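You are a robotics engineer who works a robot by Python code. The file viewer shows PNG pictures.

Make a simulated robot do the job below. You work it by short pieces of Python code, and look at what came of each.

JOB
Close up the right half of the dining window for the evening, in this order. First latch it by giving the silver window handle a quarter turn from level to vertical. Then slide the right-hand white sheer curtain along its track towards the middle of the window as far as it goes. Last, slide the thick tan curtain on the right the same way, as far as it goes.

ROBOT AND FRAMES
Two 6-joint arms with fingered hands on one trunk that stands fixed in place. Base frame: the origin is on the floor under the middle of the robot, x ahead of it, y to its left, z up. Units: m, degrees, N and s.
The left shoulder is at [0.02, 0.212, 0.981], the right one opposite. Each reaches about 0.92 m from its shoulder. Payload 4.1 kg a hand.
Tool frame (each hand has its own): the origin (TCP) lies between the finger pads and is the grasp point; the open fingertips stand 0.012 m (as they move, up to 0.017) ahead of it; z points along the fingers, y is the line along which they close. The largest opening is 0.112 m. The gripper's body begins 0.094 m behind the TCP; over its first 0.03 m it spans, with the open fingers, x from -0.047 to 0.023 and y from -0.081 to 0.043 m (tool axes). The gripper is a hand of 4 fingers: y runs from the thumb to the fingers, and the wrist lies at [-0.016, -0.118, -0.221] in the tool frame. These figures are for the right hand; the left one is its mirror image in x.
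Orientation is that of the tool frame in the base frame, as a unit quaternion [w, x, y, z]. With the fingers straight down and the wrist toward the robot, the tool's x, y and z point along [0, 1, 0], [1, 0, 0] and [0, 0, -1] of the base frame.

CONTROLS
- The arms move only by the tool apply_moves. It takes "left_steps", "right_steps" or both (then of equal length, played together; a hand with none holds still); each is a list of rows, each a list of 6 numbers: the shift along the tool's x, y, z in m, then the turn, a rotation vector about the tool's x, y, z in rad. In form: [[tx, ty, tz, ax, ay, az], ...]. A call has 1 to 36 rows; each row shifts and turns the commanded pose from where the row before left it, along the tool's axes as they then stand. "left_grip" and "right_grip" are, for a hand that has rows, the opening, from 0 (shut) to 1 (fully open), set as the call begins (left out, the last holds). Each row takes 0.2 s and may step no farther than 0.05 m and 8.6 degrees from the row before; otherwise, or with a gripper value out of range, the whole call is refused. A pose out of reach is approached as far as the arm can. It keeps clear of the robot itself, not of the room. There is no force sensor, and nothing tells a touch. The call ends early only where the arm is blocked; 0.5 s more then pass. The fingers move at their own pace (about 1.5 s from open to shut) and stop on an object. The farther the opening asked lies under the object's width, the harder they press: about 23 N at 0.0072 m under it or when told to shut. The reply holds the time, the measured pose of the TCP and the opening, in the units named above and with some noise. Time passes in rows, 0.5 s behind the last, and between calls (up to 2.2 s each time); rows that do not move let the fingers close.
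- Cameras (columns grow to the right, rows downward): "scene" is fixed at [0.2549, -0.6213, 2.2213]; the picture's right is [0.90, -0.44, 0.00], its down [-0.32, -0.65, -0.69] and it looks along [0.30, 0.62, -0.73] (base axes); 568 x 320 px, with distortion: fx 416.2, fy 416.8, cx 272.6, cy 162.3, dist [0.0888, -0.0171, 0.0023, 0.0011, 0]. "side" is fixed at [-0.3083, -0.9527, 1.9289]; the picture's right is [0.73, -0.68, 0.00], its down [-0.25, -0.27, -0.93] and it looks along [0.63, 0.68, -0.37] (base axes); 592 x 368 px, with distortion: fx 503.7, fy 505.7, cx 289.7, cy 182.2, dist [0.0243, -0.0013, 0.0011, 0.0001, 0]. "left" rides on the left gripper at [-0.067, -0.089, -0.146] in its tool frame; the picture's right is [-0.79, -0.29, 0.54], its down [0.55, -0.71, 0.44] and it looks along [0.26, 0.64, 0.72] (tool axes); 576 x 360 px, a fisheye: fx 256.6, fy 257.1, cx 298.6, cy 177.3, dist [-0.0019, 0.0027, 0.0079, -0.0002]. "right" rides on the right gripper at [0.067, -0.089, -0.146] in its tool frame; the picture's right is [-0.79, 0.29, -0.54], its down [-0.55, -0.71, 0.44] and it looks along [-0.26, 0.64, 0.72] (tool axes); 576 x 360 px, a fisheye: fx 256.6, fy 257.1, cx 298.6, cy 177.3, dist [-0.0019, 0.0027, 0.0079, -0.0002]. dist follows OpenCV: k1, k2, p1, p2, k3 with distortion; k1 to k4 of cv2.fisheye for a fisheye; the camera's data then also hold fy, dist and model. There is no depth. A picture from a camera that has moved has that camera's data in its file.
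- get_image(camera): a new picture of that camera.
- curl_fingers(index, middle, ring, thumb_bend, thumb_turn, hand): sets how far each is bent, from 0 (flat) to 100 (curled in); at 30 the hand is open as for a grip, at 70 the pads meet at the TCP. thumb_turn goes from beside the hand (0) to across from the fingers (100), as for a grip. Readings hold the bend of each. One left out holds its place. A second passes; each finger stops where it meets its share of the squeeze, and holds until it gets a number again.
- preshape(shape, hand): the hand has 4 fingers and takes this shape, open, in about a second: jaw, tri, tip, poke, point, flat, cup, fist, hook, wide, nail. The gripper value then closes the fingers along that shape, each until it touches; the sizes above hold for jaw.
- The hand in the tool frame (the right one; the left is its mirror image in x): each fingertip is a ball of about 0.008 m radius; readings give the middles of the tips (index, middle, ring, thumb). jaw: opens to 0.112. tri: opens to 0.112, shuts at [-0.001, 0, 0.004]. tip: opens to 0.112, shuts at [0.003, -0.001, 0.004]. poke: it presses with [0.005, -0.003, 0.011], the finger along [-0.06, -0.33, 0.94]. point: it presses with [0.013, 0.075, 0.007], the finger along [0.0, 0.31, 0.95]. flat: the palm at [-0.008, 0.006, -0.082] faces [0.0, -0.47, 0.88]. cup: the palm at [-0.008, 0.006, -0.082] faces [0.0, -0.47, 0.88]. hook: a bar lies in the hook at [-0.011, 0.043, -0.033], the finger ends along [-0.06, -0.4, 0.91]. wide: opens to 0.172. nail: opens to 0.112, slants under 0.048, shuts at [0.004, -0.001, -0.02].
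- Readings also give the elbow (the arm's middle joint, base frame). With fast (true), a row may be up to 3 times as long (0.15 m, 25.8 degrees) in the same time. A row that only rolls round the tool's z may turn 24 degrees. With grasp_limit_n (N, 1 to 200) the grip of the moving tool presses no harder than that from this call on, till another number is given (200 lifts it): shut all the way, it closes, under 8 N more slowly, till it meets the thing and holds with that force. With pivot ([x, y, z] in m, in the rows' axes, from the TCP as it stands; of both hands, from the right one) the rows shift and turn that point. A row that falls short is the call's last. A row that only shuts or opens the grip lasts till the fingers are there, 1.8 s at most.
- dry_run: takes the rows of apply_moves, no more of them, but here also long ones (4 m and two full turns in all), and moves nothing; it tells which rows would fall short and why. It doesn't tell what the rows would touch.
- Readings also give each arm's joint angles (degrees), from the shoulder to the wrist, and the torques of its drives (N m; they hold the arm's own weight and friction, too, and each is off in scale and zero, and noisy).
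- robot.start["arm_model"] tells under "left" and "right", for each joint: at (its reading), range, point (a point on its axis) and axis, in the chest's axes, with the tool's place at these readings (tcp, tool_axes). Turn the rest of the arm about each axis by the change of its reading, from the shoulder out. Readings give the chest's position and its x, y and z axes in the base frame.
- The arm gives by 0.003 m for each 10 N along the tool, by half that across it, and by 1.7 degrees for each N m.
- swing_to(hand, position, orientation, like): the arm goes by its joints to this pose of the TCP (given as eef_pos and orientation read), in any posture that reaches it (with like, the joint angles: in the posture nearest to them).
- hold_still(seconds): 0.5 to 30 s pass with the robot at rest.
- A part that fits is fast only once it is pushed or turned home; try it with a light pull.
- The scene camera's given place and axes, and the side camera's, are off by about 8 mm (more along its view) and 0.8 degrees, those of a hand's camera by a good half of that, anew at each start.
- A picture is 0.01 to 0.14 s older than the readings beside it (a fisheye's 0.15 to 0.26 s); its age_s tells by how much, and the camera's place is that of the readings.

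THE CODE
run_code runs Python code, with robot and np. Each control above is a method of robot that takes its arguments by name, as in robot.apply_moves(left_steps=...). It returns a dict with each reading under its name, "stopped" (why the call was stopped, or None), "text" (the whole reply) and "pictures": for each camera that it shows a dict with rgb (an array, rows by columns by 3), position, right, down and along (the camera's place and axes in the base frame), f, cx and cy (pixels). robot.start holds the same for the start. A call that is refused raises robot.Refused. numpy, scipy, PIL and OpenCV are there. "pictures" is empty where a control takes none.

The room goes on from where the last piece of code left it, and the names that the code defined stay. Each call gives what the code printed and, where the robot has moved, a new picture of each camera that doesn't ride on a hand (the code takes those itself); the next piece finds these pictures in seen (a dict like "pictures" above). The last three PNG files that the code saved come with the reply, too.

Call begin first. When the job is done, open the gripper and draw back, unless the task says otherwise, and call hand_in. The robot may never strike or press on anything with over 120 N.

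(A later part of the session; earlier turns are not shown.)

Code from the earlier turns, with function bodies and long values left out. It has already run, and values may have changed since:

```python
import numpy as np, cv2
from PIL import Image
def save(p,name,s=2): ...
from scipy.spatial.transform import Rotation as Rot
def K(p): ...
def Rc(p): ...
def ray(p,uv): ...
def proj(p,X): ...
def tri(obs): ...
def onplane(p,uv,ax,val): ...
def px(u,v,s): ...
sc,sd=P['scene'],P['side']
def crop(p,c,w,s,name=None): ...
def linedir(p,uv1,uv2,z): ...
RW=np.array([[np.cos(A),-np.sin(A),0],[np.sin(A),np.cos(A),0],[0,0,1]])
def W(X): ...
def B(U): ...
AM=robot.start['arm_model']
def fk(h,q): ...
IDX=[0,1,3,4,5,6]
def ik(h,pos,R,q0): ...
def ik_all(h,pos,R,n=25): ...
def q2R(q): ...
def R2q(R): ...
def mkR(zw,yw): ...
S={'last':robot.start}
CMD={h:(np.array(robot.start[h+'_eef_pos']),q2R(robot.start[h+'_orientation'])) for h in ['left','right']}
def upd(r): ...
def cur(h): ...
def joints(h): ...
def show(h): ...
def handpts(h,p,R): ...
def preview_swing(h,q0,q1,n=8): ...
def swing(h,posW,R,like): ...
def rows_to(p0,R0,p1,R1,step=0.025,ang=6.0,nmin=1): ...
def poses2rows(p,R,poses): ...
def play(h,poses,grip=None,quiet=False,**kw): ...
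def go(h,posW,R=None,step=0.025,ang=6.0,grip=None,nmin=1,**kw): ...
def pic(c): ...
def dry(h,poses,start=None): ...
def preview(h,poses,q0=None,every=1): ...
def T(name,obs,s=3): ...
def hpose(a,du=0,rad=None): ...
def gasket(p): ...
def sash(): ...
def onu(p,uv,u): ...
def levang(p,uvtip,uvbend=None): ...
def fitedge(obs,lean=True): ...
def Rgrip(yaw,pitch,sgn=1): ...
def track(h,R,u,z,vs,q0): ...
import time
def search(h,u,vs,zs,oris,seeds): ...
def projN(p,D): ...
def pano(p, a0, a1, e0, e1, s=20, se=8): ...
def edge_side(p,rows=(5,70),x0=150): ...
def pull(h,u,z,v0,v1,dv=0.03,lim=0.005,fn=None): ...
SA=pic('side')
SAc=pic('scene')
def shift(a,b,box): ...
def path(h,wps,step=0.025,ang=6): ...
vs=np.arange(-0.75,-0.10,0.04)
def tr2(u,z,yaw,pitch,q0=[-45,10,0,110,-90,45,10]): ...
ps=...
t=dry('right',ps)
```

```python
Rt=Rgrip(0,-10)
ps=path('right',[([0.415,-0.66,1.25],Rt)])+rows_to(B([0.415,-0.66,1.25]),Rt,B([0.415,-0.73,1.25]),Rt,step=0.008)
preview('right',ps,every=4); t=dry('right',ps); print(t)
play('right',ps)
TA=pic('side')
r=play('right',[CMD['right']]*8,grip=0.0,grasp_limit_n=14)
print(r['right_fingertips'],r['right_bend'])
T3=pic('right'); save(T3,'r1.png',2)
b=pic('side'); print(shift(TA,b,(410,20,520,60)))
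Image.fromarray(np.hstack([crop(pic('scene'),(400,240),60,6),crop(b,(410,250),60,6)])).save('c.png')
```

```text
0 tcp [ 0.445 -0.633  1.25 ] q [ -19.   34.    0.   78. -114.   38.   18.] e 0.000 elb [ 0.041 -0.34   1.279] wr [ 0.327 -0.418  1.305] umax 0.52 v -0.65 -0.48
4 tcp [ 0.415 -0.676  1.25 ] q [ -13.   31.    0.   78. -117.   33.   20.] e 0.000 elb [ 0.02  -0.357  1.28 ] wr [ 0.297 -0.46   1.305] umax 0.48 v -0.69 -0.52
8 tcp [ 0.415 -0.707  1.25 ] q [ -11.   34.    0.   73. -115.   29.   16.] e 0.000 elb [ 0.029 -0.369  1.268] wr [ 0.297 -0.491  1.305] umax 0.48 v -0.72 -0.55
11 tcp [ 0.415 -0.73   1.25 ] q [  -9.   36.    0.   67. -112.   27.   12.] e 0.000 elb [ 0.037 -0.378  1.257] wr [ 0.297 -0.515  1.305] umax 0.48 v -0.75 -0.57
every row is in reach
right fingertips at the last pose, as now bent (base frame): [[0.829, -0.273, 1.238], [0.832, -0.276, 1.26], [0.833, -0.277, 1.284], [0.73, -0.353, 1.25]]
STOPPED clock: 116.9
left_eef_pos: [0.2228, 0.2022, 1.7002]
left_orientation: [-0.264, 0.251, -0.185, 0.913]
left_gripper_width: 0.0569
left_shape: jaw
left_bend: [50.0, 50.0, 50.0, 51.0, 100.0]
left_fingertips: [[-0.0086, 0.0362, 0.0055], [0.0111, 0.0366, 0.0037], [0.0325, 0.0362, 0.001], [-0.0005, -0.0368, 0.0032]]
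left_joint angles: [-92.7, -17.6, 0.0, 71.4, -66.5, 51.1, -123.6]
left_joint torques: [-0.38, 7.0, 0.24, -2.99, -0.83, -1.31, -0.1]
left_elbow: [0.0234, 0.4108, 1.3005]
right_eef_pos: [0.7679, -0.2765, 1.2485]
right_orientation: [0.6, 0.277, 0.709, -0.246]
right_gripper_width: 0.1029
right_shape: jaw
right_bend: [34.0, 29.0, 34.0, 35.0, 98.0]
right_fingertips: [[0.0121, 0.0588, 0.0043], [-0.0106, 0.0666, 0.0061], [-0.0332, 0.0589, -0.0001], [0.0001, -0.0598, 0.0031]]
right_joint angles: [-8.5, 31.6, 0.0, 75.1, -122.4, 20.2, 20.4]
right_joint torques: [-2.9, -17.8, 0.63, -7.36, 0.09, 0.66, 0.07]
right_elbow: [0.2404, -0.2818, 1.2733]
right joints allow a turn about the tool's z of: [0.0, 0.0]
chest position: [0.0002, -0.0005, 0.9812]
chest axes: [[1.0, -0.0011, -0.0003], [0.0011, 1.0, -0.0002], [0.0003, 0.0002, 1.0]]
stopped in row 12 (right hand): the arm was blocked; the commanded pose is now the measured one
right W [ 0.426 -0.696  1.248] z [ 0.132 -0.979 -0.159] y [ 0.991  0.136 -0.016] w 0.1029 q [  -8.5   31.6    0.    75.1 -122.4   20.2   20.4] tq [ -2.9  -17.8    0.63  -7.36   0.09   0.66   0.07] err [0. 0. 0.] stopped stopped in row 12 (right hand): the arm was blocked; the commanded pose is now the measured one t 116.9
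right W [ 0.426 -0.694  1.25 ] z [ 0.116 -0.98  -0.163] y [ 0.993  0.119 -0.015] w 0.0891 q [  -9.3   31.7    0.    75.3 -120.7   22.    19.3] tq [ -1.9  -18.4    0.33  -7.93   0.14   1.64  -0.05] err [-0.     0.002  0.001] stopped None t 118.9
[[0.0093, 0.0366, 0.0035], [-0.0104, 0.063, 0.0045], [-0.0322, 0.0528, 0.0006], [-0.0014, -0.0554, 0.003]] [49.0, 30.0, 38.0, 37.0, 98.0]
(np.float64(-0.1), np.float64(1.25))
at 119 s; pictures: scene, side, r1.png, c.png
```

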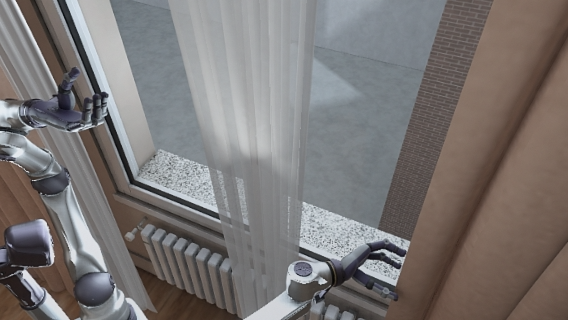

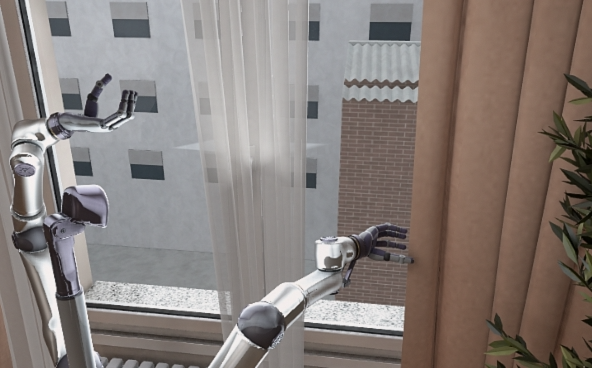

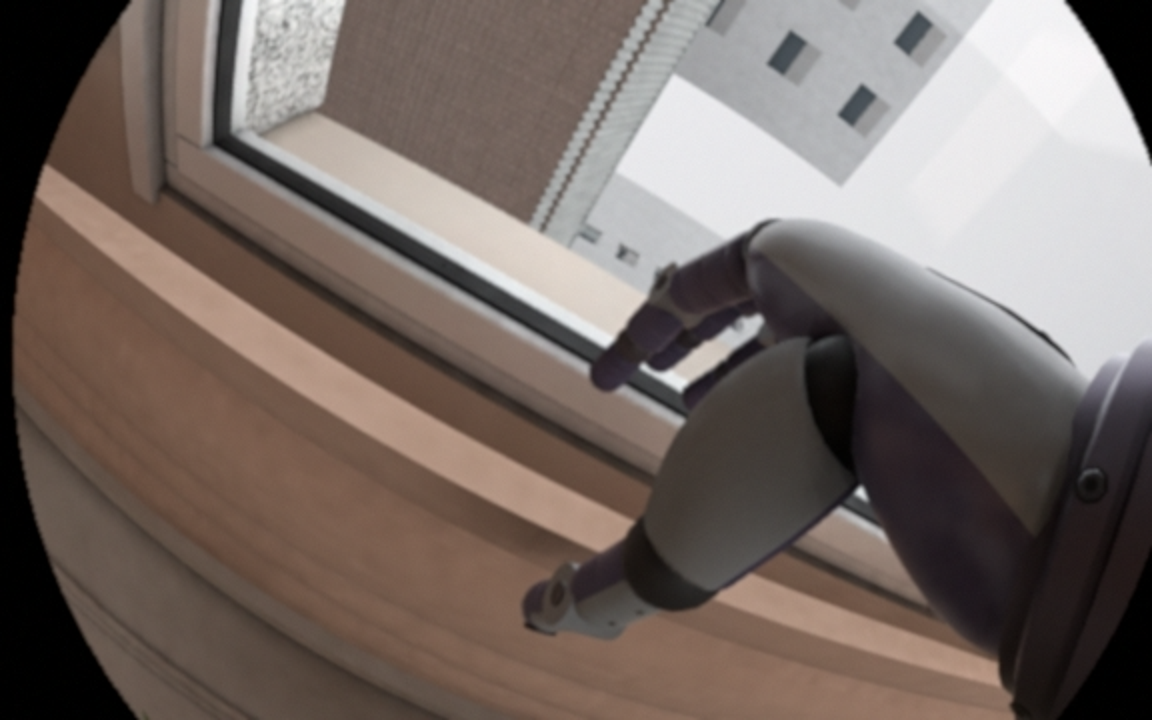

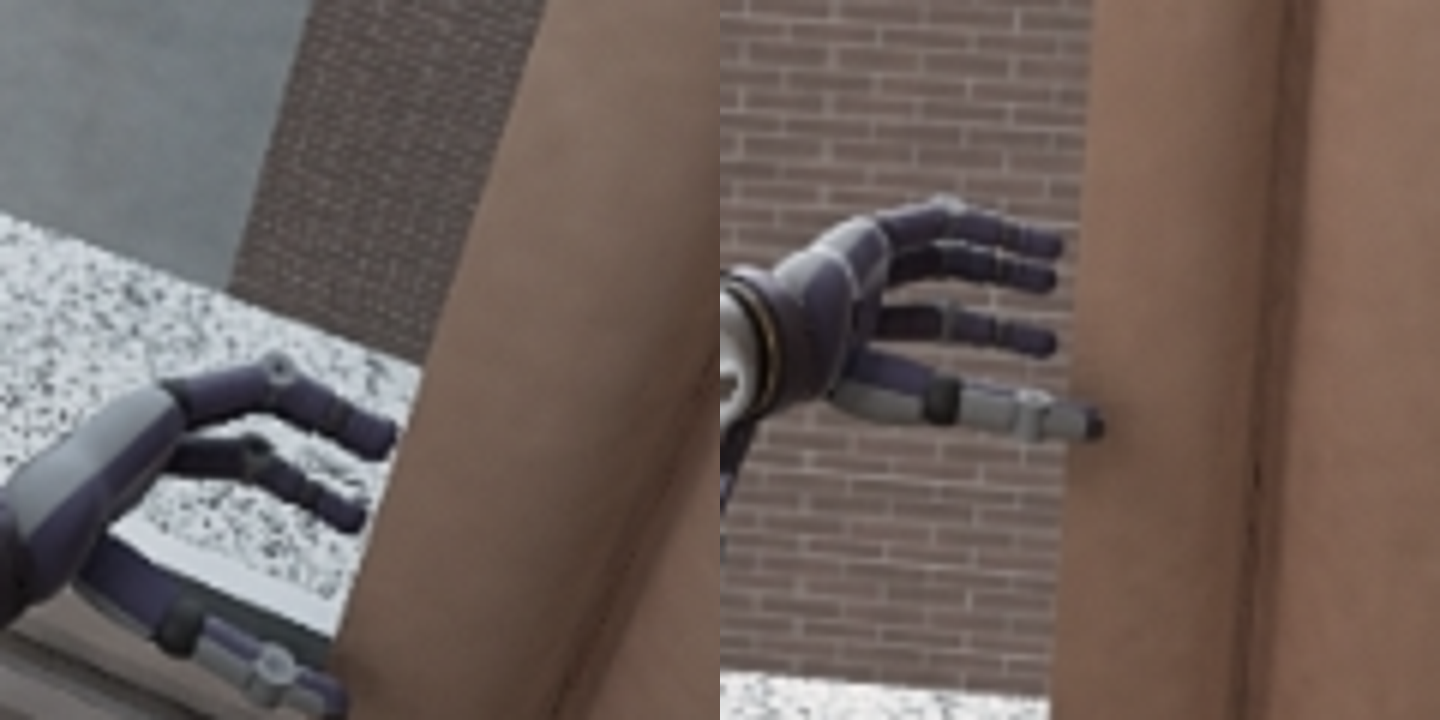

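```python
def tipsW(h):
    p,R=cur(h); return np.array([W(p+R@np.array(t)) for t in S['last'][h+'_fingertips']])
print(tipsW('right'))
go('right',W(CMD['right'][0])+np.array([0,0.012,0]),step=0.006,grip=1.0)
print(tipsW('right'))
go('right',[0.42,-0.64,1.25],Rt,step=0.012)
print(shift(TA,pic('side'),(410,20,520,60)),shift(sd,pic('side'),(425,20,520,60)))
print(S['last']['text'])
```

```text
[[ 0.463 -0.691  1.239]
 [ 0.49  -0.692  1.258]
 [ 0.48  -0.693  1.281]
 [ 0.371 -0.703  1.251]]
right W [ 0.424 -0.683  1.25 ] z [ 0.104 -0.981 -0.161] y [ 0.994  0.108 -0.013] w 0.1047 q [ -10.1   30.8    0.    77.3 -121.4   23.7   20.6] tq [ -5.8  -16.13   0.28  -7.17  -0.17   0.27   0.01] err [-0.002  0.     0.001] stopped None t 120.0
[[ 0.488 -0.677  1.237]
 [ 0.489 -0.682  1.258]
 [ 0.489 -0.682  1.282]
 [ 0.361 -0.692  1.25 ]]
right W [ 0.418 -0.64   1.251] z [-0.022 -0.983 -0.181] y [ 1.    -0.023  0.002] w 0.1047 q [ -17.6   30.1    0.    82.3 -115.6   38.8   20.6] tq [ -5.36 -15.5    0.68  -7.47  -0.52   0.42  -0.01] err [-0.002  0.     0.001] stopped None t 121.2
(np.float64(-0.0), np.float64(0.24)) (np.float64(0.1), np.float64(0.74))
clock: 121.2
left_eef_pos: [0.2214, 0.2017, 1.7011]
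left_orientation: [-0.267, 0.252, -0.183, 0.912]
left_gripper_width: 0.0569
left_shape: jaw
left_bend: [50.0, 50.0, 50.0, 51.0, 100.0]
left_fingertips: [[-0.0086, 0.0362, 0.0055], [0.0111, 0.0366, 0.0037], [0.0325, 0.0362, 0.001], [-0.0005, -0.0368, 0.0032]]
left_joint angles: [-92.7, -17.5, 0.0, 71.4, -66.6, 51.1, -123.6]
left_joint torques: [-0.36, 6.41, 0.28, -3.28, -0.79, -1.1, -0.09]
left_elbow: [0.0234, 0.4108, 1.3005]
right_eef_pos: [0.7261, -0.2379, 1.251]
right_orientation: [0.574, 0.341, 0.689, -0.283]
right_gripper_width: 0.1047
right_shape: jaw
right_bend: [30.0, 30.0, 30.0, 34.0, 97.0]
right_fingertips: [[0.0125, 0.0638, 0.0036], [-0.0103, 0.0646, 0.0044], [-0.034, 0.0643, -0.0003], [-0.0002, -0.0638, 0.0019]]
right_joint angles: [-17.6, 30.1, 0.0, 82.3, -115.6, 38.8, 20.6]
right_joint torques: [-5.36, -15.5, 0.68, -7.47, -0.52, 0.42, -0.01]
right_elbow: [0.2291, -0.2559, 1.2888]
right joints allow a turn about the tool's z of: [120.0, -40.0]
chest position: [-0.0002, -0.0006, 0.9812]
chest axes: [[1.0, 0.0, 0.0], [0.0, 1.0, 0.0], [0.0, 0.0, 1.0]]
at 121 s; pictures: scene, side
```

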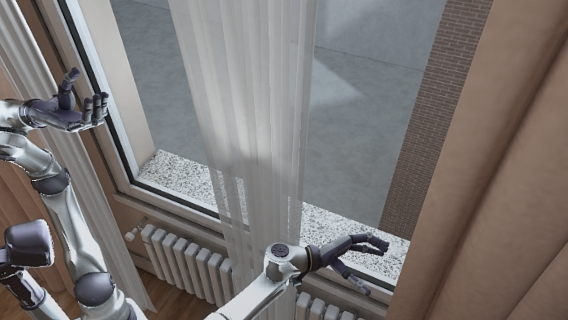

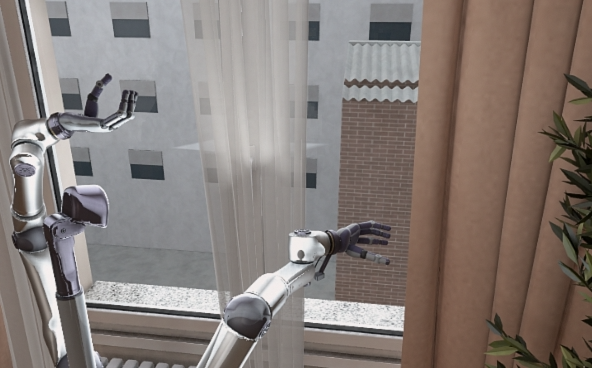

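```python
def Rpress(yaw,pitch,roll):
    return Rgrip(yaw,pitch)@Rot.from_rotvec([0,0,np.radians(roll)]).as_matrix()
RG=np.array(AM['right']['range'])
vs=np.linspace(-0.77,-0.21,8)
t0=time.time(); res=[]
for z in [1.05,1.2,1.35]:
  for yaw,pitch in [(60,0),(65,-25),(65,25),(80,0)]:
    for roll in [-180,-135,-90,-45,45,90,135]:
        R=Rpress(yaw,pitch,roll); found=[]
        for s in [[-20,10,0,110,a,b,c] for a,b,c in [(-90,45,-60),(-90,45,100),(0,45,-100),(0,45,60),(0,-45,0),(90,45,0)]]:
            q0,e=ik('right',B([0.37,-0.53,z]),R,s)
            if e>1e-3 or any(np.abs(q0-f).max()<3 for f in found): continue
            found.append(q0)
            Q1,E1=track('right',R,0.37,z,vs[3::-1],q0)
            if E1.max()>1e-3: continue
            Q2,E2=track('right',R,0.37,z,vs[4:],q0)
            if E2.max()>1e-3: continue
            Q=np.vstack([Q1[::-1],Q2]); mg=np.minimum(Q-RG[:,0],RG[:,1]-Q)[:,IDX].min()
            if np.abs(Q[:,5]).min()>15 and np.abs(np.diff(Q,axis=0)).max()<45:
                print(z,yaw,pitch,roll,'y',W(R[:,1]),Q[0].round(0),Q[-1].round(0),'j6min %.0f margin %.0f'%(np.abs(Q[:,5]).min(),mg))
    if time.time()-t0>100: print('time',z,yaw,pitch); break
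print(time.time()-t0)
```

```text
1.05 60 0 -180 y [-0.5   -0.866 -0.   ] [  12.   44.    0.   94. -163.   58. -119.] [ -66.   50.    0.  133.  -87.   99. -105.] j6min 58 margin 1
1.05 60 0 -180 y [-0.5   -0.866 -0.   ] [  0.  44.   0.  82.  34. -52.  45.] [ -66.   53.    0.  106.   89. -100.   51.] j6min 52 margin 15
1.05 60 0 -135 y [-0.354 -0.612 -0.707] [  10.   36.    0.   92. -141.   25. -103.] [-67.  37.   0. 132. -84.  74. -82.] j6min 25 margin 8
1.05 60 0 -135 y [-0.354 -0.612 -0.707] [  5.  38.   0.  69.  95. -20.  20.] [-64.  40.   0. 106. 100. -76.  73.] j6min 20 margin 34
1.05 65 -25 -180 y [-0.423 -0.906 -0.   ] [   9.   36.    0.   91. -139.   34. -156.] [ -67.   37.    0.  130.  -80.   82. -136.] j6min 34 margin 10
1.05 65 -25 -180 y [-0.423 -0.906 -0.   ] [  3.  38.   0.  68.  82. -28. -19.] [-64.  40.   0. 104. 100. -85.  20.] j6min 28 margin 30
1.05 65 -25 -135 y [-0.57  -0.515 -0.641] [  7.  43.   0.  47. 144. -47. -44.] [-57.  33.   0.  96. 122. -73.  36.] j6min 43 margin 20
1.05 65 -25 90 y [ 0.383 -0.179  0.906] [ 16.  43.   0.  86. -42. -55.  12.] [-62.  40.   0. 140.  45. -96. -20.] j6min 55 margin 3
1.05 65 -25 135 y [-0.028 -0.767  0.641] [  5.  39.   0.  87.   6. -43.  15.] [-66.  43.   0. 121.  75. -92.   4.] j6min 43 margin 18
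1.05 65 25 -135 y [-0.028 -0.767 -0.641] [  4.  43.   0.  88.  11. -43. 112.] [-66.  50.   0. 117.  78. -89. 108.] j6min 43 margin 21
1.05 80 0 -180 y [-0.174 -0.985 -0.   ] [  8.  41.   0.  88.  -0. -42.  70.] [-65.  45.   0. 125.  73. -90.  61.] j6min 42 margin 14
1.2 60 0 -180 y [-0.5   -0.866 -0.   ] [   6.   33.    0.   86. -149.   43. -135.] [ -68.   35.    0.  123.  -89.  101. -131.] j6min 43 margin 14
1.2 60 0 -180 y [-0.5   -0.866 -0.   ] [ -4.  34.   0.  67.  57. -37.  16.] [ -69.   37.    0.   96.   87. -100.   24.] j6min 37 margin 15
1.2 60 0 -135 y [-0.354 -0.612 -0.707] [  -1.   30.    0.   78.  -89.   26. -154.] [ -71.   27.    0.  115.  -74.   81. -110.] j6min 26 margin 18
1.2 60 0 -135 y [-0.354 -0.612 -0.707] [  4.  33.   0.  52. 135. -31. -24.] [-66.  29.   0.  88. 107. -84.  46.] j6min 31 margin 29
1.2 60 0 45 y [0.354 0.612 0.707] [ 19.  45.   0.  63. -68. -68.  -4.] [-57.  18.   0. 141.  15. -83. -73.] j6min 68 margin 5
1.2 60 0 90 y [0. 0. 1.] [ 11.  43.   0.  78. -30. -70.   7.] [ -63.   34.    0.  132.   37. -110.  -33.] j6min 70 margin 5
1.2 60 0 135 y [-0.354 -0.612  0.707] [  1.  39.   0.  80.   8. -59.  21.] [ -68.   39.    0.  112.   64. -110.    0.] j6min 59 margin 5
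1.2 65 -25 -180 y [-0.423 -0.906 -0.   ] [  2.  34.   0.  48. 122. -34. -65.] [-67.  30.   0.  86. 102. -92.  -7.] j6min 34 margin 23
1.2 65 -25 90 y [ 0.383 -0.179  0.906] [ 12.  34.   0.  76. -50. -39.  27.] [-66.  16.   0. 125.  52. -71. -50.] j6min 39 margin 19
1.2 65 -25 135 y [-0.028 -0.767  0.641] [  1.  31.   0.  68.  32. -18. -11.] [-69.  25.   0. 107.  78. -86. -26.] j6min 18 margin 29
1.2 65 25 -180 y [-0.423 -0.906 -0.   ] [ -1.  42.   0.  75.  20. -58.  65.] [ -66.   45.    0.  105.   71. -111.   53.] j6min 58 margin 4
1.2 65 25 -135 y [-0.028 -0.767 -0.641] [ -0.  33.   0.  72.  38. -20.  84.] [-68.  32.   0. 107.  82. -85.  79.] j6min 20 margin 30
1.2 80 0 -180 y [-0.174 -0.985 -0.   ] [  2.  32.   0.  73.  17. -18.  53.] [-68.  25.   0. 113.  77. -83.  29.] j6min 18 margin 29
1.2 80 0 90 y [0. 0. 1.] [ 18.  51.   0.  58. -53. -72.  37.] [ -53.   28.    0.  142.   13. -106.  -22.] j6min 72 margin 4
1.2 80 0 135 y [-0.123 -0.696  0.707] [ 10.  39.   0.  79. -22. -55.  50.] [ -64.   31.    0.  128.   50. -100.   12.] j6min 55 margin 15
1.35 60 0 -180 y [-0.5   -0.866 -0.   ] [  -2.   32.    0.   65. -118.   33. -170.] [ -70.   29.    0.  101.  -93.  101. -159.] j6min 33 margin 2
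1.35 60 0 -180 y [-0.5   -0.866 -0.   ] [ -4.  35.   0.  35. 105. -31. -41.] [ -71.   31.    0.   73.   83. -100.   -5.] j6min 31 margin 15
1.35 60 0 90 y [0. 0. 1.] [  6.  37.   0.  60. -33. -47.  16.] [-67.  17.   0. 115.  37. -84. -55.] j6min 47 margin 29
1.35 60 0 135 y [-0.354 -0.612  0.707] [ -4.  34.   0.  57.  21. -34.   5.] [-71.  27.   0.  96.  59. -98. -27.] j6min 34 margin 17
1.35 65 25 -180 y [-0.423 -0.906 -0.   ] [   6.   35.    0.   67. -164.   41. -113.] [ -63.   30.    0.  115. -113.  107. -130.] j6min 41 margin 0
1.35 65 25 -180 y [-0.423 -0.906 -0.   ] [ -6.  37.   0.  53.  38. -36.  42.] [ -69.   32.    0.   91.   65. -102.   26.] j6min 36 margin 13
1.35 65 25 90 y [-0.383  0.179  0.906] [  8.  62.   0.  25. -31. -64.  25.] [ -56.   28.    0.  122.    9. -113.  -41.] j6min 64 margin 2
1.35 65 25 135 y [-0.57  -0.515  0.641] [ -1.  46.   0.  53.   2. -60.  35.] [ -64.   34.    0.  105.   39. -115.   -3.] j6min 60 margin 0
1.35 80 0 135 y [-0.123 -0.696  0.707] [  4.  35.   0.  60. -25. -31.  57.] [-68.  16.   0. 110.  52. -80. -15.] j6min 31 margin 35
41.90606331825256
at 121 s; pictures: none, as the robot has not moved
```

```python
Rd=Rpress(65,0,-165); ZD=1.2
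Q,E=track('right',Rd,0.365,ZD,np.linspace(-0.77,-0.17,11),[6,33,0,86,-130,35,-140]); print(Q.round(0),E.max())
# free-air transition, interpolated in joint space
pA=[0.30,-0.58,1.25]
psA=path('right',[(pA,Rt)],step=0.02)
qA=preview('right',psA,every=10)
qB,e=ik('right',B([0.29,-0.62,ZD]),Rd,Q[2]); print(qB,e)
preview_swing('right',qA,qB,10)
n=30
psB=[fk('right',qA+(qB-qA)*i/n)[:2] for i in range(1,n+1)]
rows=np.array(poses2rows(*psA[-1],psB)); print(np.linalg.norm(rows[:,:3],axis=1).max(),np.degrees(np.linalg.norm(rows[:,3:],axis=1)).max())
print(dry('right',[psA[-1]]+psB))
```

```text
[[   7.   30.    0.   86. -143.   29. -129.]
 [   2.   24.    0.   98. -142.   37. -128.]
 [  -4.   21.    0.  108. -139.   45. -127.]
 [ -11.   18.    0.  116. -134.   53. -127.]
 [ -19.   16.    0.  123. -128.   61. -127.]
 [ -28.   16.    0.  128. -121.   68. -127.]
 [ -38.   17.    0.  131. -113.   75. -126.]
 [ -48.   20.    0.  131. -105.   81. -125.]
 [ -58.   23.    0.  130.  -97.   85. -124.]
 [ -67.   27.    0.  126.  -89.   89. -123.]
 [ -74.   32.    0.  120.  -82.   93. -124.]] 1.7016492306608502e-09
0 tcp [ 0.403 -0.631  1.25 ] q [ -17.   27.    0.   88. -120.   38.   24.] e 0.000 elb [-0.002 -0.34   1.298] wr [ 0.285 -0.416  1.305] umax 0.47 v -0.65 -0.48
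6 tcp [ 0.3  -0.58  1.25] q [ -18.    9.    0.  112. -126.   42.   33.] e 0.000 elb [-0.108 -0.31   1.331] wr [ 0.182 -0.365  1.305] umax 0.37 v -0.60 -0.42
[  -0.401    8.919    0.     122.781 -145.163   46.242 -121.664] 3.8093837395822256e-10
0.0 tcp [ 0.3  -0.58  1.25] elb [-0.108 -0.31   1.331] wr [ 0.182 -0.365  1.305] hand umax 0.37 vmin -0.60 vmax -0.42
0.1 tcp [ 0.29  -0.593  1.253] elb [-0.109 -0.312  1.33 ] wr [ 0.179 -0.371  1.296] hand umax 0.37 vmin -0.60 vmax -0.45
0.2 tcp [ 0.284 -0.603  1.256] elb [-0.11  -0.315  1.329] wr [ 0.176 -0.378  1.287] hand umax 0.36 vmin -0.62 vmax -0.47
0.3 tcp [ 0.28  -0.61   1.259] elb [-0.111 -0.317  1.328] wr [ 0.172 -0.384  1.278] hand umax 0.36 vmin -0.63 vmax -0.49
0.4 tcp [ 0.279 -0.615  1.26 ] elb [-0.112 -0.32   1.327] wr [ 0.169 -0.39   1.268] hand umax 0.35 vmin -0.65 vmax -0.50
0.5 tcp [ 0.281 -0.618  1.259] elb [-0.114 -0.322  1.326] wr [ 0.165 -0.395  1.259] hand umax 0.34 vmin -0.66 vmax -0.51
0.6 tcp [ 0.283 -0.62   1.255] elb [-0.115 -0.324  1.325] wr [ 0.16  -0.401  1.25 ] hand umax 0.33 vmin -0.67 vmax -0.51
0.7 tcp [ 0.287 -0.62   1.246] elb [-0.116 -0.326  1.324] wr [ 0.155 -0.406  1.241] hand umax 0.32 vmin -0.68 vmax -0.51
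0.8 tcp [ 0.289 -0.62   1.234] elb [-0.118 -0.329  1.323] wr [ 0.15  -0.41   1.232] hand umax 0.31 vmin -0.68 vmax -0.51
0.9 tcp [ 0.291 -0.62   1.219] elb [-0.119 -0.331  1.322] wr [ 0.145 -0.415  1.224] hand umax 0.32 vmin -0.69 vmax -0.50
1.0 tcp [ 0.29 -0.62  1.2 ] elb [-0.121 -0.333  1.321] wr [ 0.139 -0.419  1.215] hand umax 0.33 vmin -0.69 vmax -0.50
0.006521238678481269 5.7937434965793
every row is in reach
right fingertips at the last pose, as now bent (base frame): [[0.627, -0.362, 1.196], [0.627, -0.356, 1.174], [0.622, -0.351, 1.152], [0.6, -0.239, 1.219]]
at 123 s; pictures: scene, side
```

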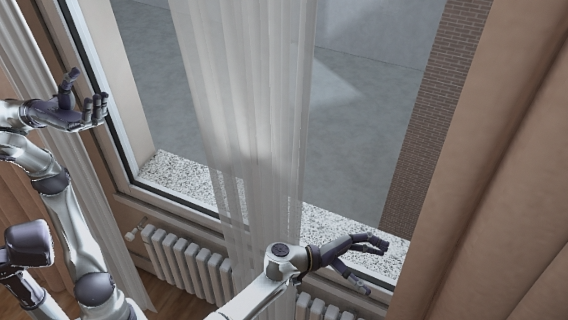

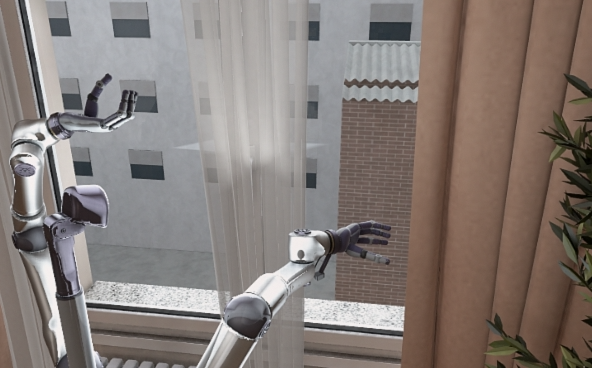

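```python
play('right',psA,grip=0.0,grasp_limit_n=200)
r=play('right',psB)
if not r['stopped']:
    go('right',[0.31,-0.74,ZD],Rd,step=0.015)
    upd(robot.hold_still(seconds=0.5)); show('right'); print(tipsW('right'))
    T4=pic('right'); save(T4,'r1.png',2)
```

```text
right W [ 0.302 -0.576  1.251] z [-0.02  -0.983 -0.181] y [ 1.    -0.021  0.004] w 0.0558 q [ -19.1    9.5    0.   112.  -123.1   44.5   31.4] tq [-3.42 -9.22  0.51 -7.39 -0.53  0.72 -0.02] err [0.002 0.004 0.001] stopped None t 127.1
right W [ 0.289 -0.617  1.201] z [ 0.895 -0.445 -0.007] y [-0.431 -0.862 -0.267] w 0.0001 q [  -2.5    8.9    0.   123.3 -141.1   48.2 -123.8] tq [ -3.34 -10.8    0.42  -6.54  -0.36   0.97  -0.14] err [-0.001  0.003  0.001] stopped None t 133.5
right W [ 0.307 -0.738  1.201] z [ 0.896 -0.444 -0.006] y [-0.429 -0.862 -0.269] w 0.0001 q [   9.    19.4    0.   100.7 -148.7   33.  -122.6] tq [ -3.8  -14.83   0.57  -6.64  -0.09   1.13  -0.07] err [-0.003  0.002  0.001] stopped None t 135.8
right W [ 0.307 -0.738  1.201] z [ 0.896 -0.444 -0.006] y [-0.429 -0.862 -0.269] w 0.0001 q [   9.    19.4    0.   100.7 -148.7   33.  -122.6] tq [ -4.21 -15.14   0.7   -6.71  -0.04   1.07  -0.11] err [-0.003  0.002  0.001] stopped None t 136.3
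[[ 0.309 -0.745  1.206]
 [ 0.309 -0.738  1.19 ]
 [ 0.308 -0.736  1.171]
 [ 0.311 -0.736  1.201]]
at 136 s; pictures: scene, side, r1.png
```

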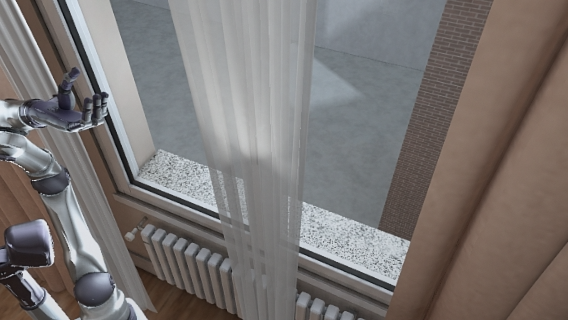

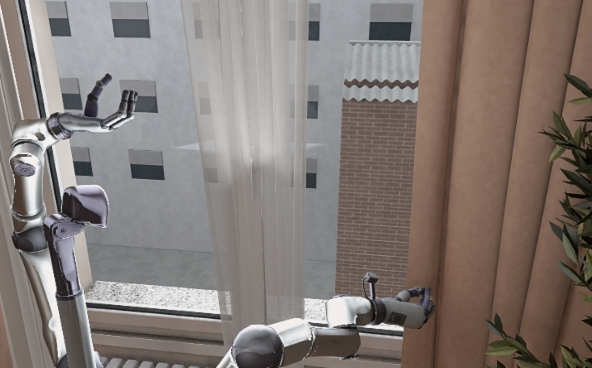

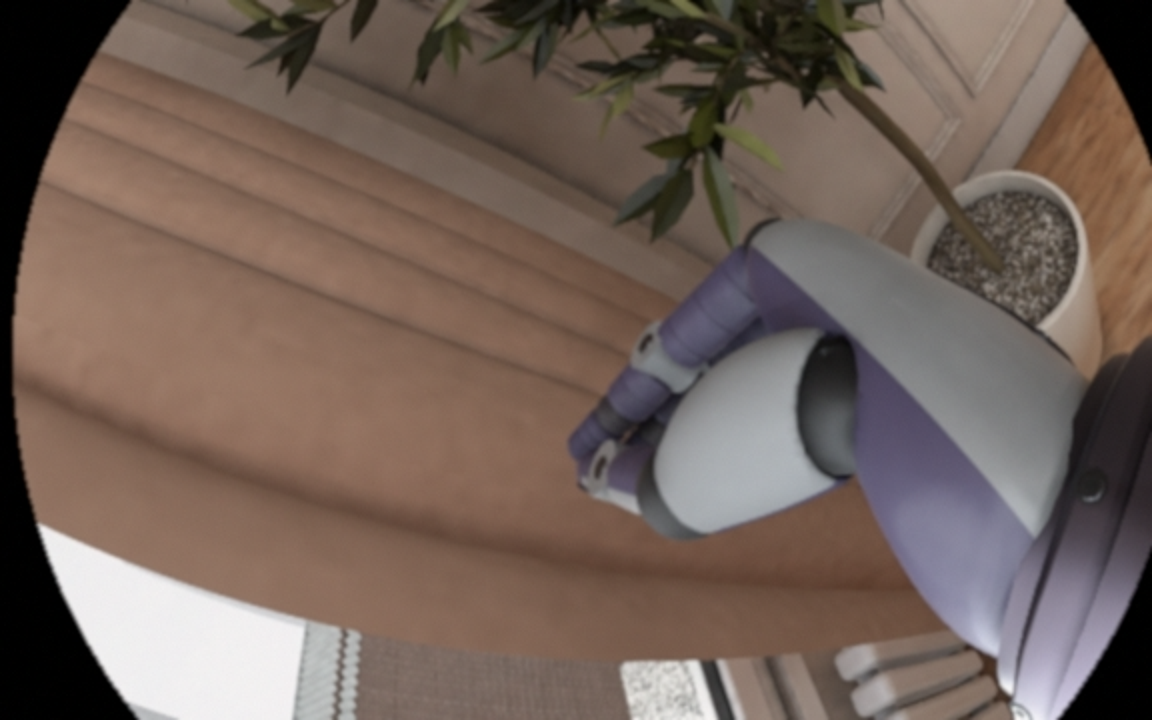

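```python
def jac(h,q):
    p0=fk(h,q)[0];J=[]
    for i in IDX:
        d=np.zeros(7);d[i]=0.1;J.append((fk(h,q+d)[0]-p0)/np.radians(0.1))
    return np.array(J)
def tq(h): return np.array(S['last'][h+'_joint torques'])[IDX]
def force(h,t0):
    F=np.linalg.lstsq(jac(h,joints(h)),tq(h)-t0,rcond=None)[0]; return (RW.T@F).round(1)   # force the hand exerts
go('right',[0.33,-0.77,ZD],step=0.01)
go('right',[0.336,-0.77,ZD],step=0.003)
t0=tq('right'); e0=W(cur('right')[0]-CMD['right'][0])
u=0.336
while u<0.40:
    u+=0.004
    r=go('right',[u,-0.77,ZD],quiet=True)
    e=W(cur('right')[0]-CMD['right'][0]);F=force('right',t0)
    print('%.3f'%u,'err',e,'F',F,r['stopped'])
    if F[0]>6 or e[0]-e0[0]<-0.003 or r['stopped']: break
print(tipsW('right'))
```

```text
right W [ 0.326 -0.767  1.201] z [ 0.896 -0.444 -0.006] y [-0.429 -0.862 -0.269] w 0.0001 q [   9.5   24.5    0.    92.  -146.3   29.7 -125.7] tq [ -4.22 -15.9    0.54  -7.15   0.03   0.91  -0.15] err [-0.004  0.003  0.001] stopped None t 137.5
right W [ 0.332 -0.767  1.2  ] z [ 0.896 -0.444 -0.006] y [-0.429 -0.862 -0.269] w 0.0001 q [   8.9   25.3    0.    91.3 -145.3   30.  -126.6] tq [ -5.04 -16.51   0.57  -6.75  -0.17   1.1   -0.08] err [-0.004  0.003  0.001] stopped None t 138.3
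0.340 err [-0.005  0.004 -0.   ] F [-0.1 -0.3 -0.3] None
0.344 err [-0.004  0.003  0.001] F [-0.7  0.6 -0.3] None
0.348 err [-0.005  0.002 -0.   ] F [-2.2  1.9  0. ] None
0.352 err [-0.005  0.002  0.001] F [-0.2  0.3  0.4] None
0.356 err [-0.004  0.003  0.001] F [-0.9  0.7 -0. ] None
0.360 err [-0.005  0.002 -0.   ] F [-2.7  2.9  0.3] None
0.364 err [-0.004  0.002 -0.   ] F [-1.4  1.6  0.6] None
0.368 err [-0.005  0.001  0.001] F [-1.8  2.2  0.4] None
0.372 err [-0.007  0.002  0.001] F [2.  0.7 0.8] None
0.376 err [-0.01   0.001  0.003] F [10.4 -3.5  2. ] None
[[ 0.368 -0.778  1.209]
 [ 0.369 -0.769  1.193]
 [ 0.368 -0.767  1.173]
 [ 0.368 -0.768  1.203]]
at 144 s; pictures: scene, side
```

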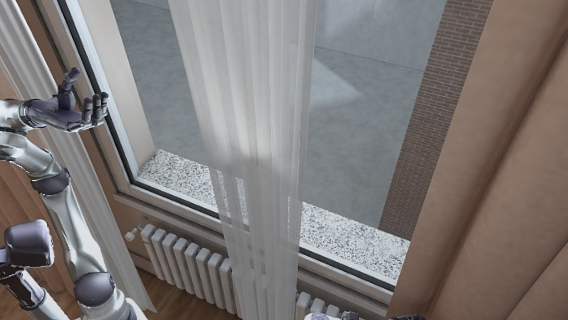

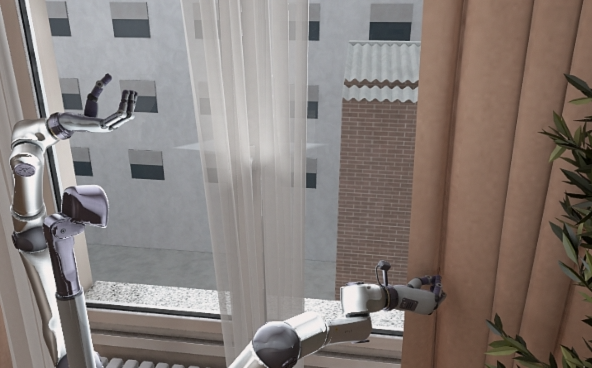

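```python
def tanedge(p,rows=(110,200)):
    g=np.asarray(p['rgb']).astype(float)[10:38]
    c=(g[...,0]-g[...,2]).mean(0)
    xs=np.arange(150,520); m=c[xs]>38
    i=xs[np.argmax(np.convolve(m,np.ones(7),'same')>=7)]-3
    x=i-1+np.clip((38-c[i-1])/(c[i]-c[i-1]+1e-9),0,1)
    return round(float(x),1),round(float(onu(p,(x,24.),0.40)[1]),3)
print(tanedge(pic('side')))
UD=0.378; v=-0.77
go('right',[UD,v,ZD],quiet=True); print(force('right',t0))
for k in range(2):
    v+=0.01
    r=go('right',[UD,v,ZD],step=0.004,quiet=True)
    print('%.3f'%v,'err',W(cur('right')[0]-CMD['right'][0]),'F',force('right',t0),tanedge(pic('side')),r['stopped'])
print(tipsW('right'))
```

```text
(423.1, -0.677)
[11.7 -2.9  1.5]
-0.760 err [-0.011 -0.001  0.002] F [10.1  4.8  1. ] (420.3, -0.671) None
-0.750 err [-0.012 -0.001  0.002] F [10.6  4.5  0.3] (415.9, -0.661) None
[[ 0.368 -0.759  1.207]
 [ 0.369 -0.752  1.19 ]
 [ 0.367 -0.749  1.172]
 [ 0.368 -0.751  1.202]]
at 146 s; pictures: scene, side
```

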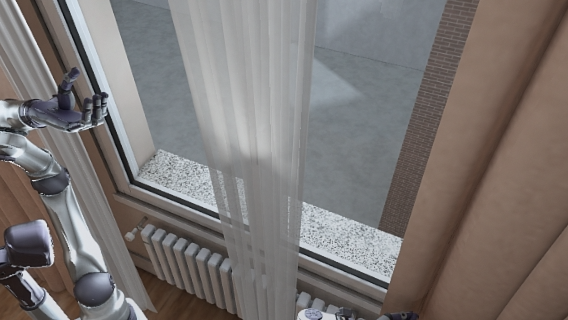

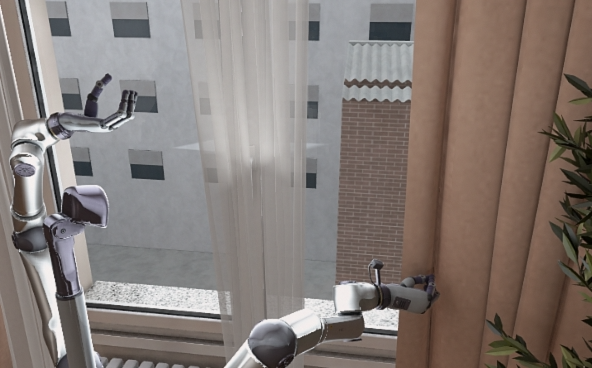

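```python
Rd=mkR([0.896,-0.444,-0.006],[-0.429,-0.862,-0.269])
CMD['right']=(CMD['right'][0]+B([-0.004,0.0025,0.0005]),Rd)
UD,v,ZD=W(CMD['right'][0]); print(UD,v,ZD)
def draw(v,v1,dv):
    last=tanedge(pic('side'))[1]
    while v<v1-1e-6:
        d=min(dv,v1-v); v+=d
        r=go('right',[UD,v,ZD],Rd,step=0.008,quiet=True)
        e=W(cur('right')[0]-CMD['right'][0]); te=tanedge(pic('side'))
        print('%.3f'%v,'err',e,'u',W(cur('right')[0])[0],'tq',tq('right'),te,'moved %.3f'%(te[1]-last),r['stopped'])
        if r['stopped'] or e[0]<-0.012 or e[1]<-0.008 or te[1]-last<0.5*d: break
        last=te[1]
    return v
v=draw(v,-0.50,0.03)
print(shift(SA,pic('side'),(180,45,290,70)))
```

```text
0.374 -0.7475 1.2005
-0.718 err [-0.008 -0.003  0.001] u 0.3664 tq [-12.02 -12.3   -5.86  -2.    -1.44  -0.32] (402.6, -0.632) moved 0.029 None
-0.688 err [-0.006 -0.004  0.001] u 0.3679 tq [-11.04 -11.01  -5.53  -2.27  -1.69  -0.34] (389.0, -0.601) moved 0.031 None
-0.657 err [-0.008 -0.003  0.002] u 0.366 tq [-11.32  -9.13  -5.74  -2.34  -1.62  -0.43] (375.8, -0.571) moved 0.030 None
-0.627 err [-0.006 -0.002  0.003] u 0.3678 tq [-11.19  -8.74  -6.07  -2.75  -1.89  -0.38] (362.6, -0.541) moved 0.030 None
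-0.597 err [-0.007 -0.004  0.002] u 0.3671 tq [-9.71 -8.15 -5.95 -2.7  -1.74 -0.27] (349.7, -0.511) moved 0.030 None
-0.567 err [-0.007 -0.004  0.002] u 0.3674 tq [-9.27 -6.88 -5.67 -2.64 -1.65 -0.37] (336.9, -0.481) moved 0.030 None
-0.537 err [-0.007 -0.003  0.001] u 0.3673 tq [-8.4  -6.03 -6.06 -2.73 -1.81 -0.35] (323.9, -0.451) moved 0.030 None
-0.507 err [-0.006 -0.002  0.002] u 0.3679 tq [-7.5  -6.42 -5.88 -2.62 -1.59 -0.34] (310.9, -0.42) moved 0.031 None
-0.500 err [-0.006 -0.004  0.   ] u 0.3679 tq [-7.95 -5.16 -5.98 -2.62 -1.82 -0.38] (307.7, -0.412) moved 0.008 None
(np.float64(0.2), np.float64(6.4))
at 156 s; pictures: scene, side
```

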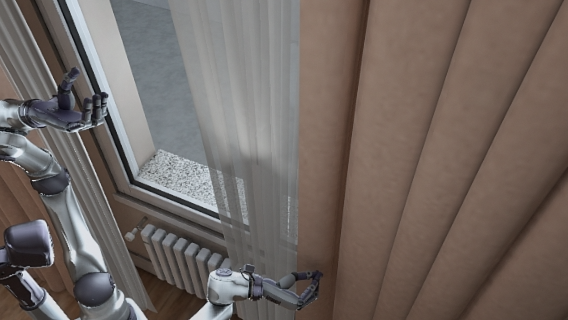

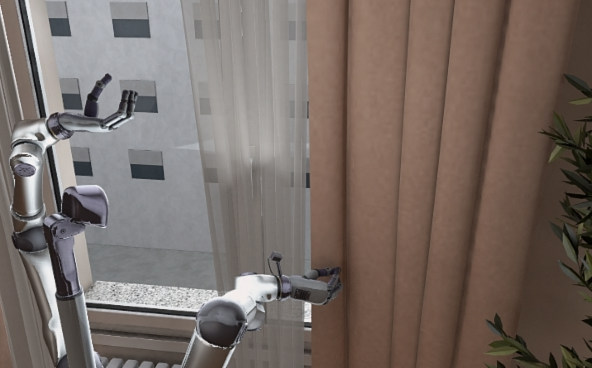

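```python
print(dry('right',rows_to(*CMD['right'],B([UD,-0.2,ZD]),Rd,step=0.02)))
v=draw(v,-0.28,0.02)
print(shift(SA,pic('side'),(180,45,230,70)))
```

```text
every row is in reach
right fingertips at the last pose, as now bent (base frame): [[0.424, 0.071, 1.203], [0.422, 0.077, 1.187], [0.417, 0.08, 1.17], [0.418, 0.078, 1.199]]
-0.480 err [-0.005 -0.003  0.001] u 0.3685 tq [-7.57 -5.03 -6.31 -2.49 -1.63 -0.37] (299.5, -0.393) moved 0.019 None
-0.460 err [-0.006 -0.003  0.001] u 0.3682 tq [-6.93 -5.35 -6.29 -2.61 -1.45 -0.32] (291.4, -0.374) moved 0.019 None
-0.440 err [-0.005 -0.004 -0.001] u 0.3688 tq [-6.12 -4.87 -6.11 -2.55 -1.7  -0.38] (282.9, -0.353) moved 0.021 None
-0.420 err [-0.006 -0.002  0.   ] u 0.3675 tq [-5.98 -4.52 -5.98 -2.51 -1.5  -0.34] (274.9, -0.334) moved 0.019 None
-0.400 err [-0.006 -0.004  0.   ] u 0.3683 tq [-6.13 -5.61 -5.46 -2.44 -1.44 -0.31] (266.3, -0.313) moved 0.021 None
-0.380 err [-0.006 -0.003  0.001] u 0.368 tq [-5.39 -4.5  -5.82 -2.41 -1.65 -0.38] (258.5, -0.294) moved 0.019 None
-0.360 err [-0.006 -0.003  0.001] u 0.3675 tq [-5.33 -5.92 -5.61 -2.17 -1.15 -0.33] (250.5, -0.275) moved 0.019 None
-0.340 err [-0.005 -0.004 -0.001] u 0.3691 tq [-4.47 -5.43 -5.85 -2.05 -1.04 -0.35] (242.9, -0.256) moved 0.019 None
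-0.320 err [-0.005 -0.003  0.001] u 0.3691 tq [-4.54 -5.9  -5.84 -2.36 -1.1  -0.31] (235.6, -0.238) moved 0.018 None
-0.300 err [-0.005 -0.003 -0.001] u 0.3689 tq [-3.55 -7.13 -7.03 -2.75 -1.03 -0.31] (231.7, -0.228) moved 0.010 None
(np.float64(1.5), np.float64(10.14))
at 165 s; pictures: scene, side
```

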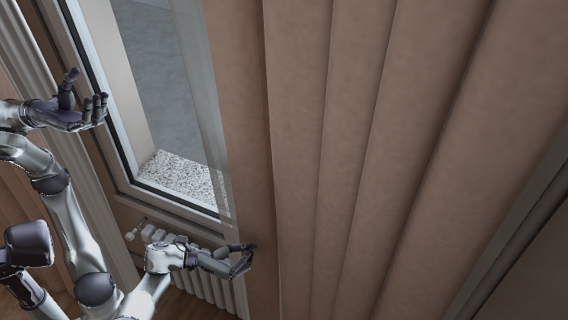

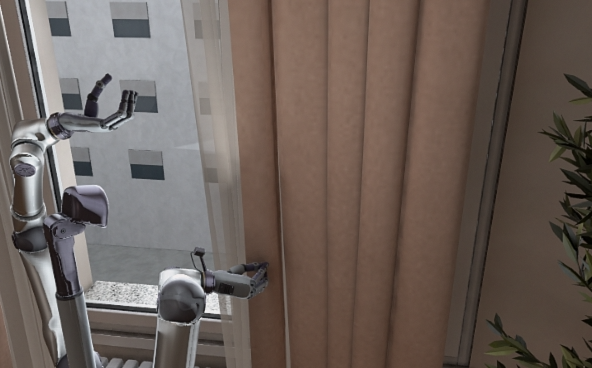

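```python
TB=pic('side')
UD+=0.004
go('right',[UD,v,ZD],Rd)
for k in range(2):
    v+=0.01
    r=go('right',[UD,v,ZD],Rd,step=0.004,quiet=True)
    b=pic('side')
    print('%.3f'%v,'err',W(cur('right')[0]-CMD['right'][0]),'tq',tq('right'),tanedge(b),shift(TB,b,(255,20,500,60)),r['stopped'])
print(tipsW('right'))
```

```text
right W [ 0.369 -0.303  1.2  ] z [ 0.891 -0.454 -0.007] y [-0.44  -0.858 -0.266] w 0.0001 q [ -56.6   23.9    0.   127.5  -96.    85.6 -124.6] tq [-2.84 -5.98  0.64 -8.04 -3.56 -1.98 -0.4 ] err [-0.009 -0.003 -0.001] stopped None t 165.8
-0.290 err [-0.008 -0.006 -0.001] tq [-6.72 -4.4  -7.9  -4.33 -2.69 -0.39] (231.4, -0.228) (np.float64(-0.1), np.float64(1.08)) None
-0.280 err [-0.009 -0.006  0.   ] tq [-6.69 -4.57 -7.67 -4.24 -2.65 -0.42] (231.2, -0.227) (np.float64(-0.0), np.float64(0.45)) None
[[ 0.371 -0.294  1.205]
 [ 0.372 -0.289  1.189]
 [ 0.37  -0.283  1.171]
 [ 0.371 -0.286  1.201]]
at 168 s; pictures: scene, side
```

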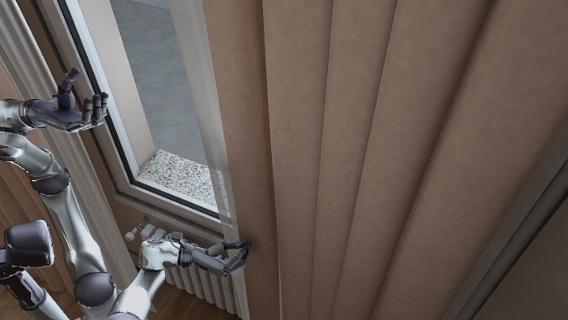

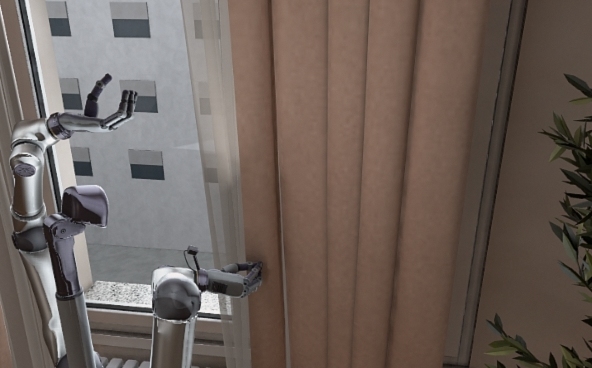

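```python
go('right',[UD-0.02,v,ZD],Rd,step=0.005)
ps=path('right',[([0.30,-0.36,1.22],Rd),([0.26,-0.50,1.22],Rd)],step=0.02)
preview('right',ps,every=4); t=dry('right',ps); print(t)
if t.startswith('every'):
    play('right',ps)
    play('right',[CMD['right']]*6,grip=1.0)
upd(robot.hold_still(seconds=1.0))
b=pic('side'); print(tanedge(b),shift(TB,b,(255,20,500,60)))
a=pic('scene')
Image.fromarray(np.vstack([np.hstack([crop(SA,(215,110),45,6),crop(b,(215,110),45,6)]),np.hstack([crop(SAc,(200,90),45,6),crop(a,(200,90),45,6)])])).save('c.png')
L1=pic('left'); save(L1,'l.png',3)
print((proj(L1,B([0.586,-0.225,1.36]))+.5)*3)
```

```text
right W [ 0.357 -0.281  1.201] z [ 0.896 -0.444 -0.006] y [-0.429 -0.862 -0.269] w 0.0001 q [ -60.5   23.3    0.   129.1  -93.    87.2 -123.5] tq [-1.74 -9.22  0.27 -5.56 -0.99  1.07 -0.14] err [-0.001 -0.001  0.   ] stopped None t 168.9
0 tcp [ 0.348 -0.293  1.204] q [ -59.   21.    0.  131.  -94.   86. -124.] e 0.000 elb [-0.037 -0.215  1.345] wr [ 0.203 -0.089  1.221] umax 0.39 v -0.36 -0.17
4 tcp [ 0.31  -0.347  1.217] q [ -53.   12.    0.  137.  -99.   83. -127.] e 0.000 elb [-0.089 -0.25   1.347] wr [ 0.164 -0.142  1.234] umax 0.35 v -0.42 -0.22
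8 tcp [ 0.285 -0.412  1.22 ] q [ -41.    5.    0.  140. -109.   76. -129.] e 0.000 elb [-0.131 -0.276  1.342] wr [ 0.139 -0.208  1.237] umax 0.32 v -0.48 -0.29
12 tcp [ 0.265 -0.482  1.22 ] q [ -25.    0.    0.  139. -121.   65. -130.] e 0.000 elb [-0.16  -0.287  1.336] wr [ 0.119 -0.278  1.237] umax 0.30 v -0.55 -0.36
13 tcp [ 0.26 -0.5   1.22] q [ -21.   -0.    0.  138. -124.   62. -130.] e 0.000 elb [-0.165 -0.288  1.335] wr [ 0.114 -0.296  1.237] umax 0.30 v -0.57 -0.37
every row is in reach
right fingertips at the last pose, as now bent (base frame): [[0.522, -0.236, 1.225], [0.519, -0.228, 1.209], [0.515, -0.227, 1.191], [0.516, -0.228, 1.22]]
right W [ 0.259 -0.501  1.22 ] z [ 0.895 -0.446 -0.004] y [-0.43  -0.862 -0.27 ] w 0.0001 q [ -21.    -0.6    0.   138.5 -124.5   61.6 -129.5] tq [-2.3  -5.98  0.28 -6.05 -0.74  1.02 -0.14] err [-0.001 -0.002  0.   ] stopped None t 172.1
right W [ 0.259 -0.501  1.22 ] z [ 0.895 -0.445 -0.006] y [-0.43  -0.861 -0.27 ] w 0.1057 q [ -21.2   -0.5    0.   138.5 -124.3   61.7 -129.5] tq [-1.7  -5.53  0.42 -6.08 -0.79  0.88 -0.14] err [-0.001 -0.001  0.   ] stopped None t 178.3
(231.4, -0.228) (np.float64(-0.0), np.float64(0.37))
[1237.81  -258.041]
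at 180 s; pictures: scene, side, c.png, l.png
```

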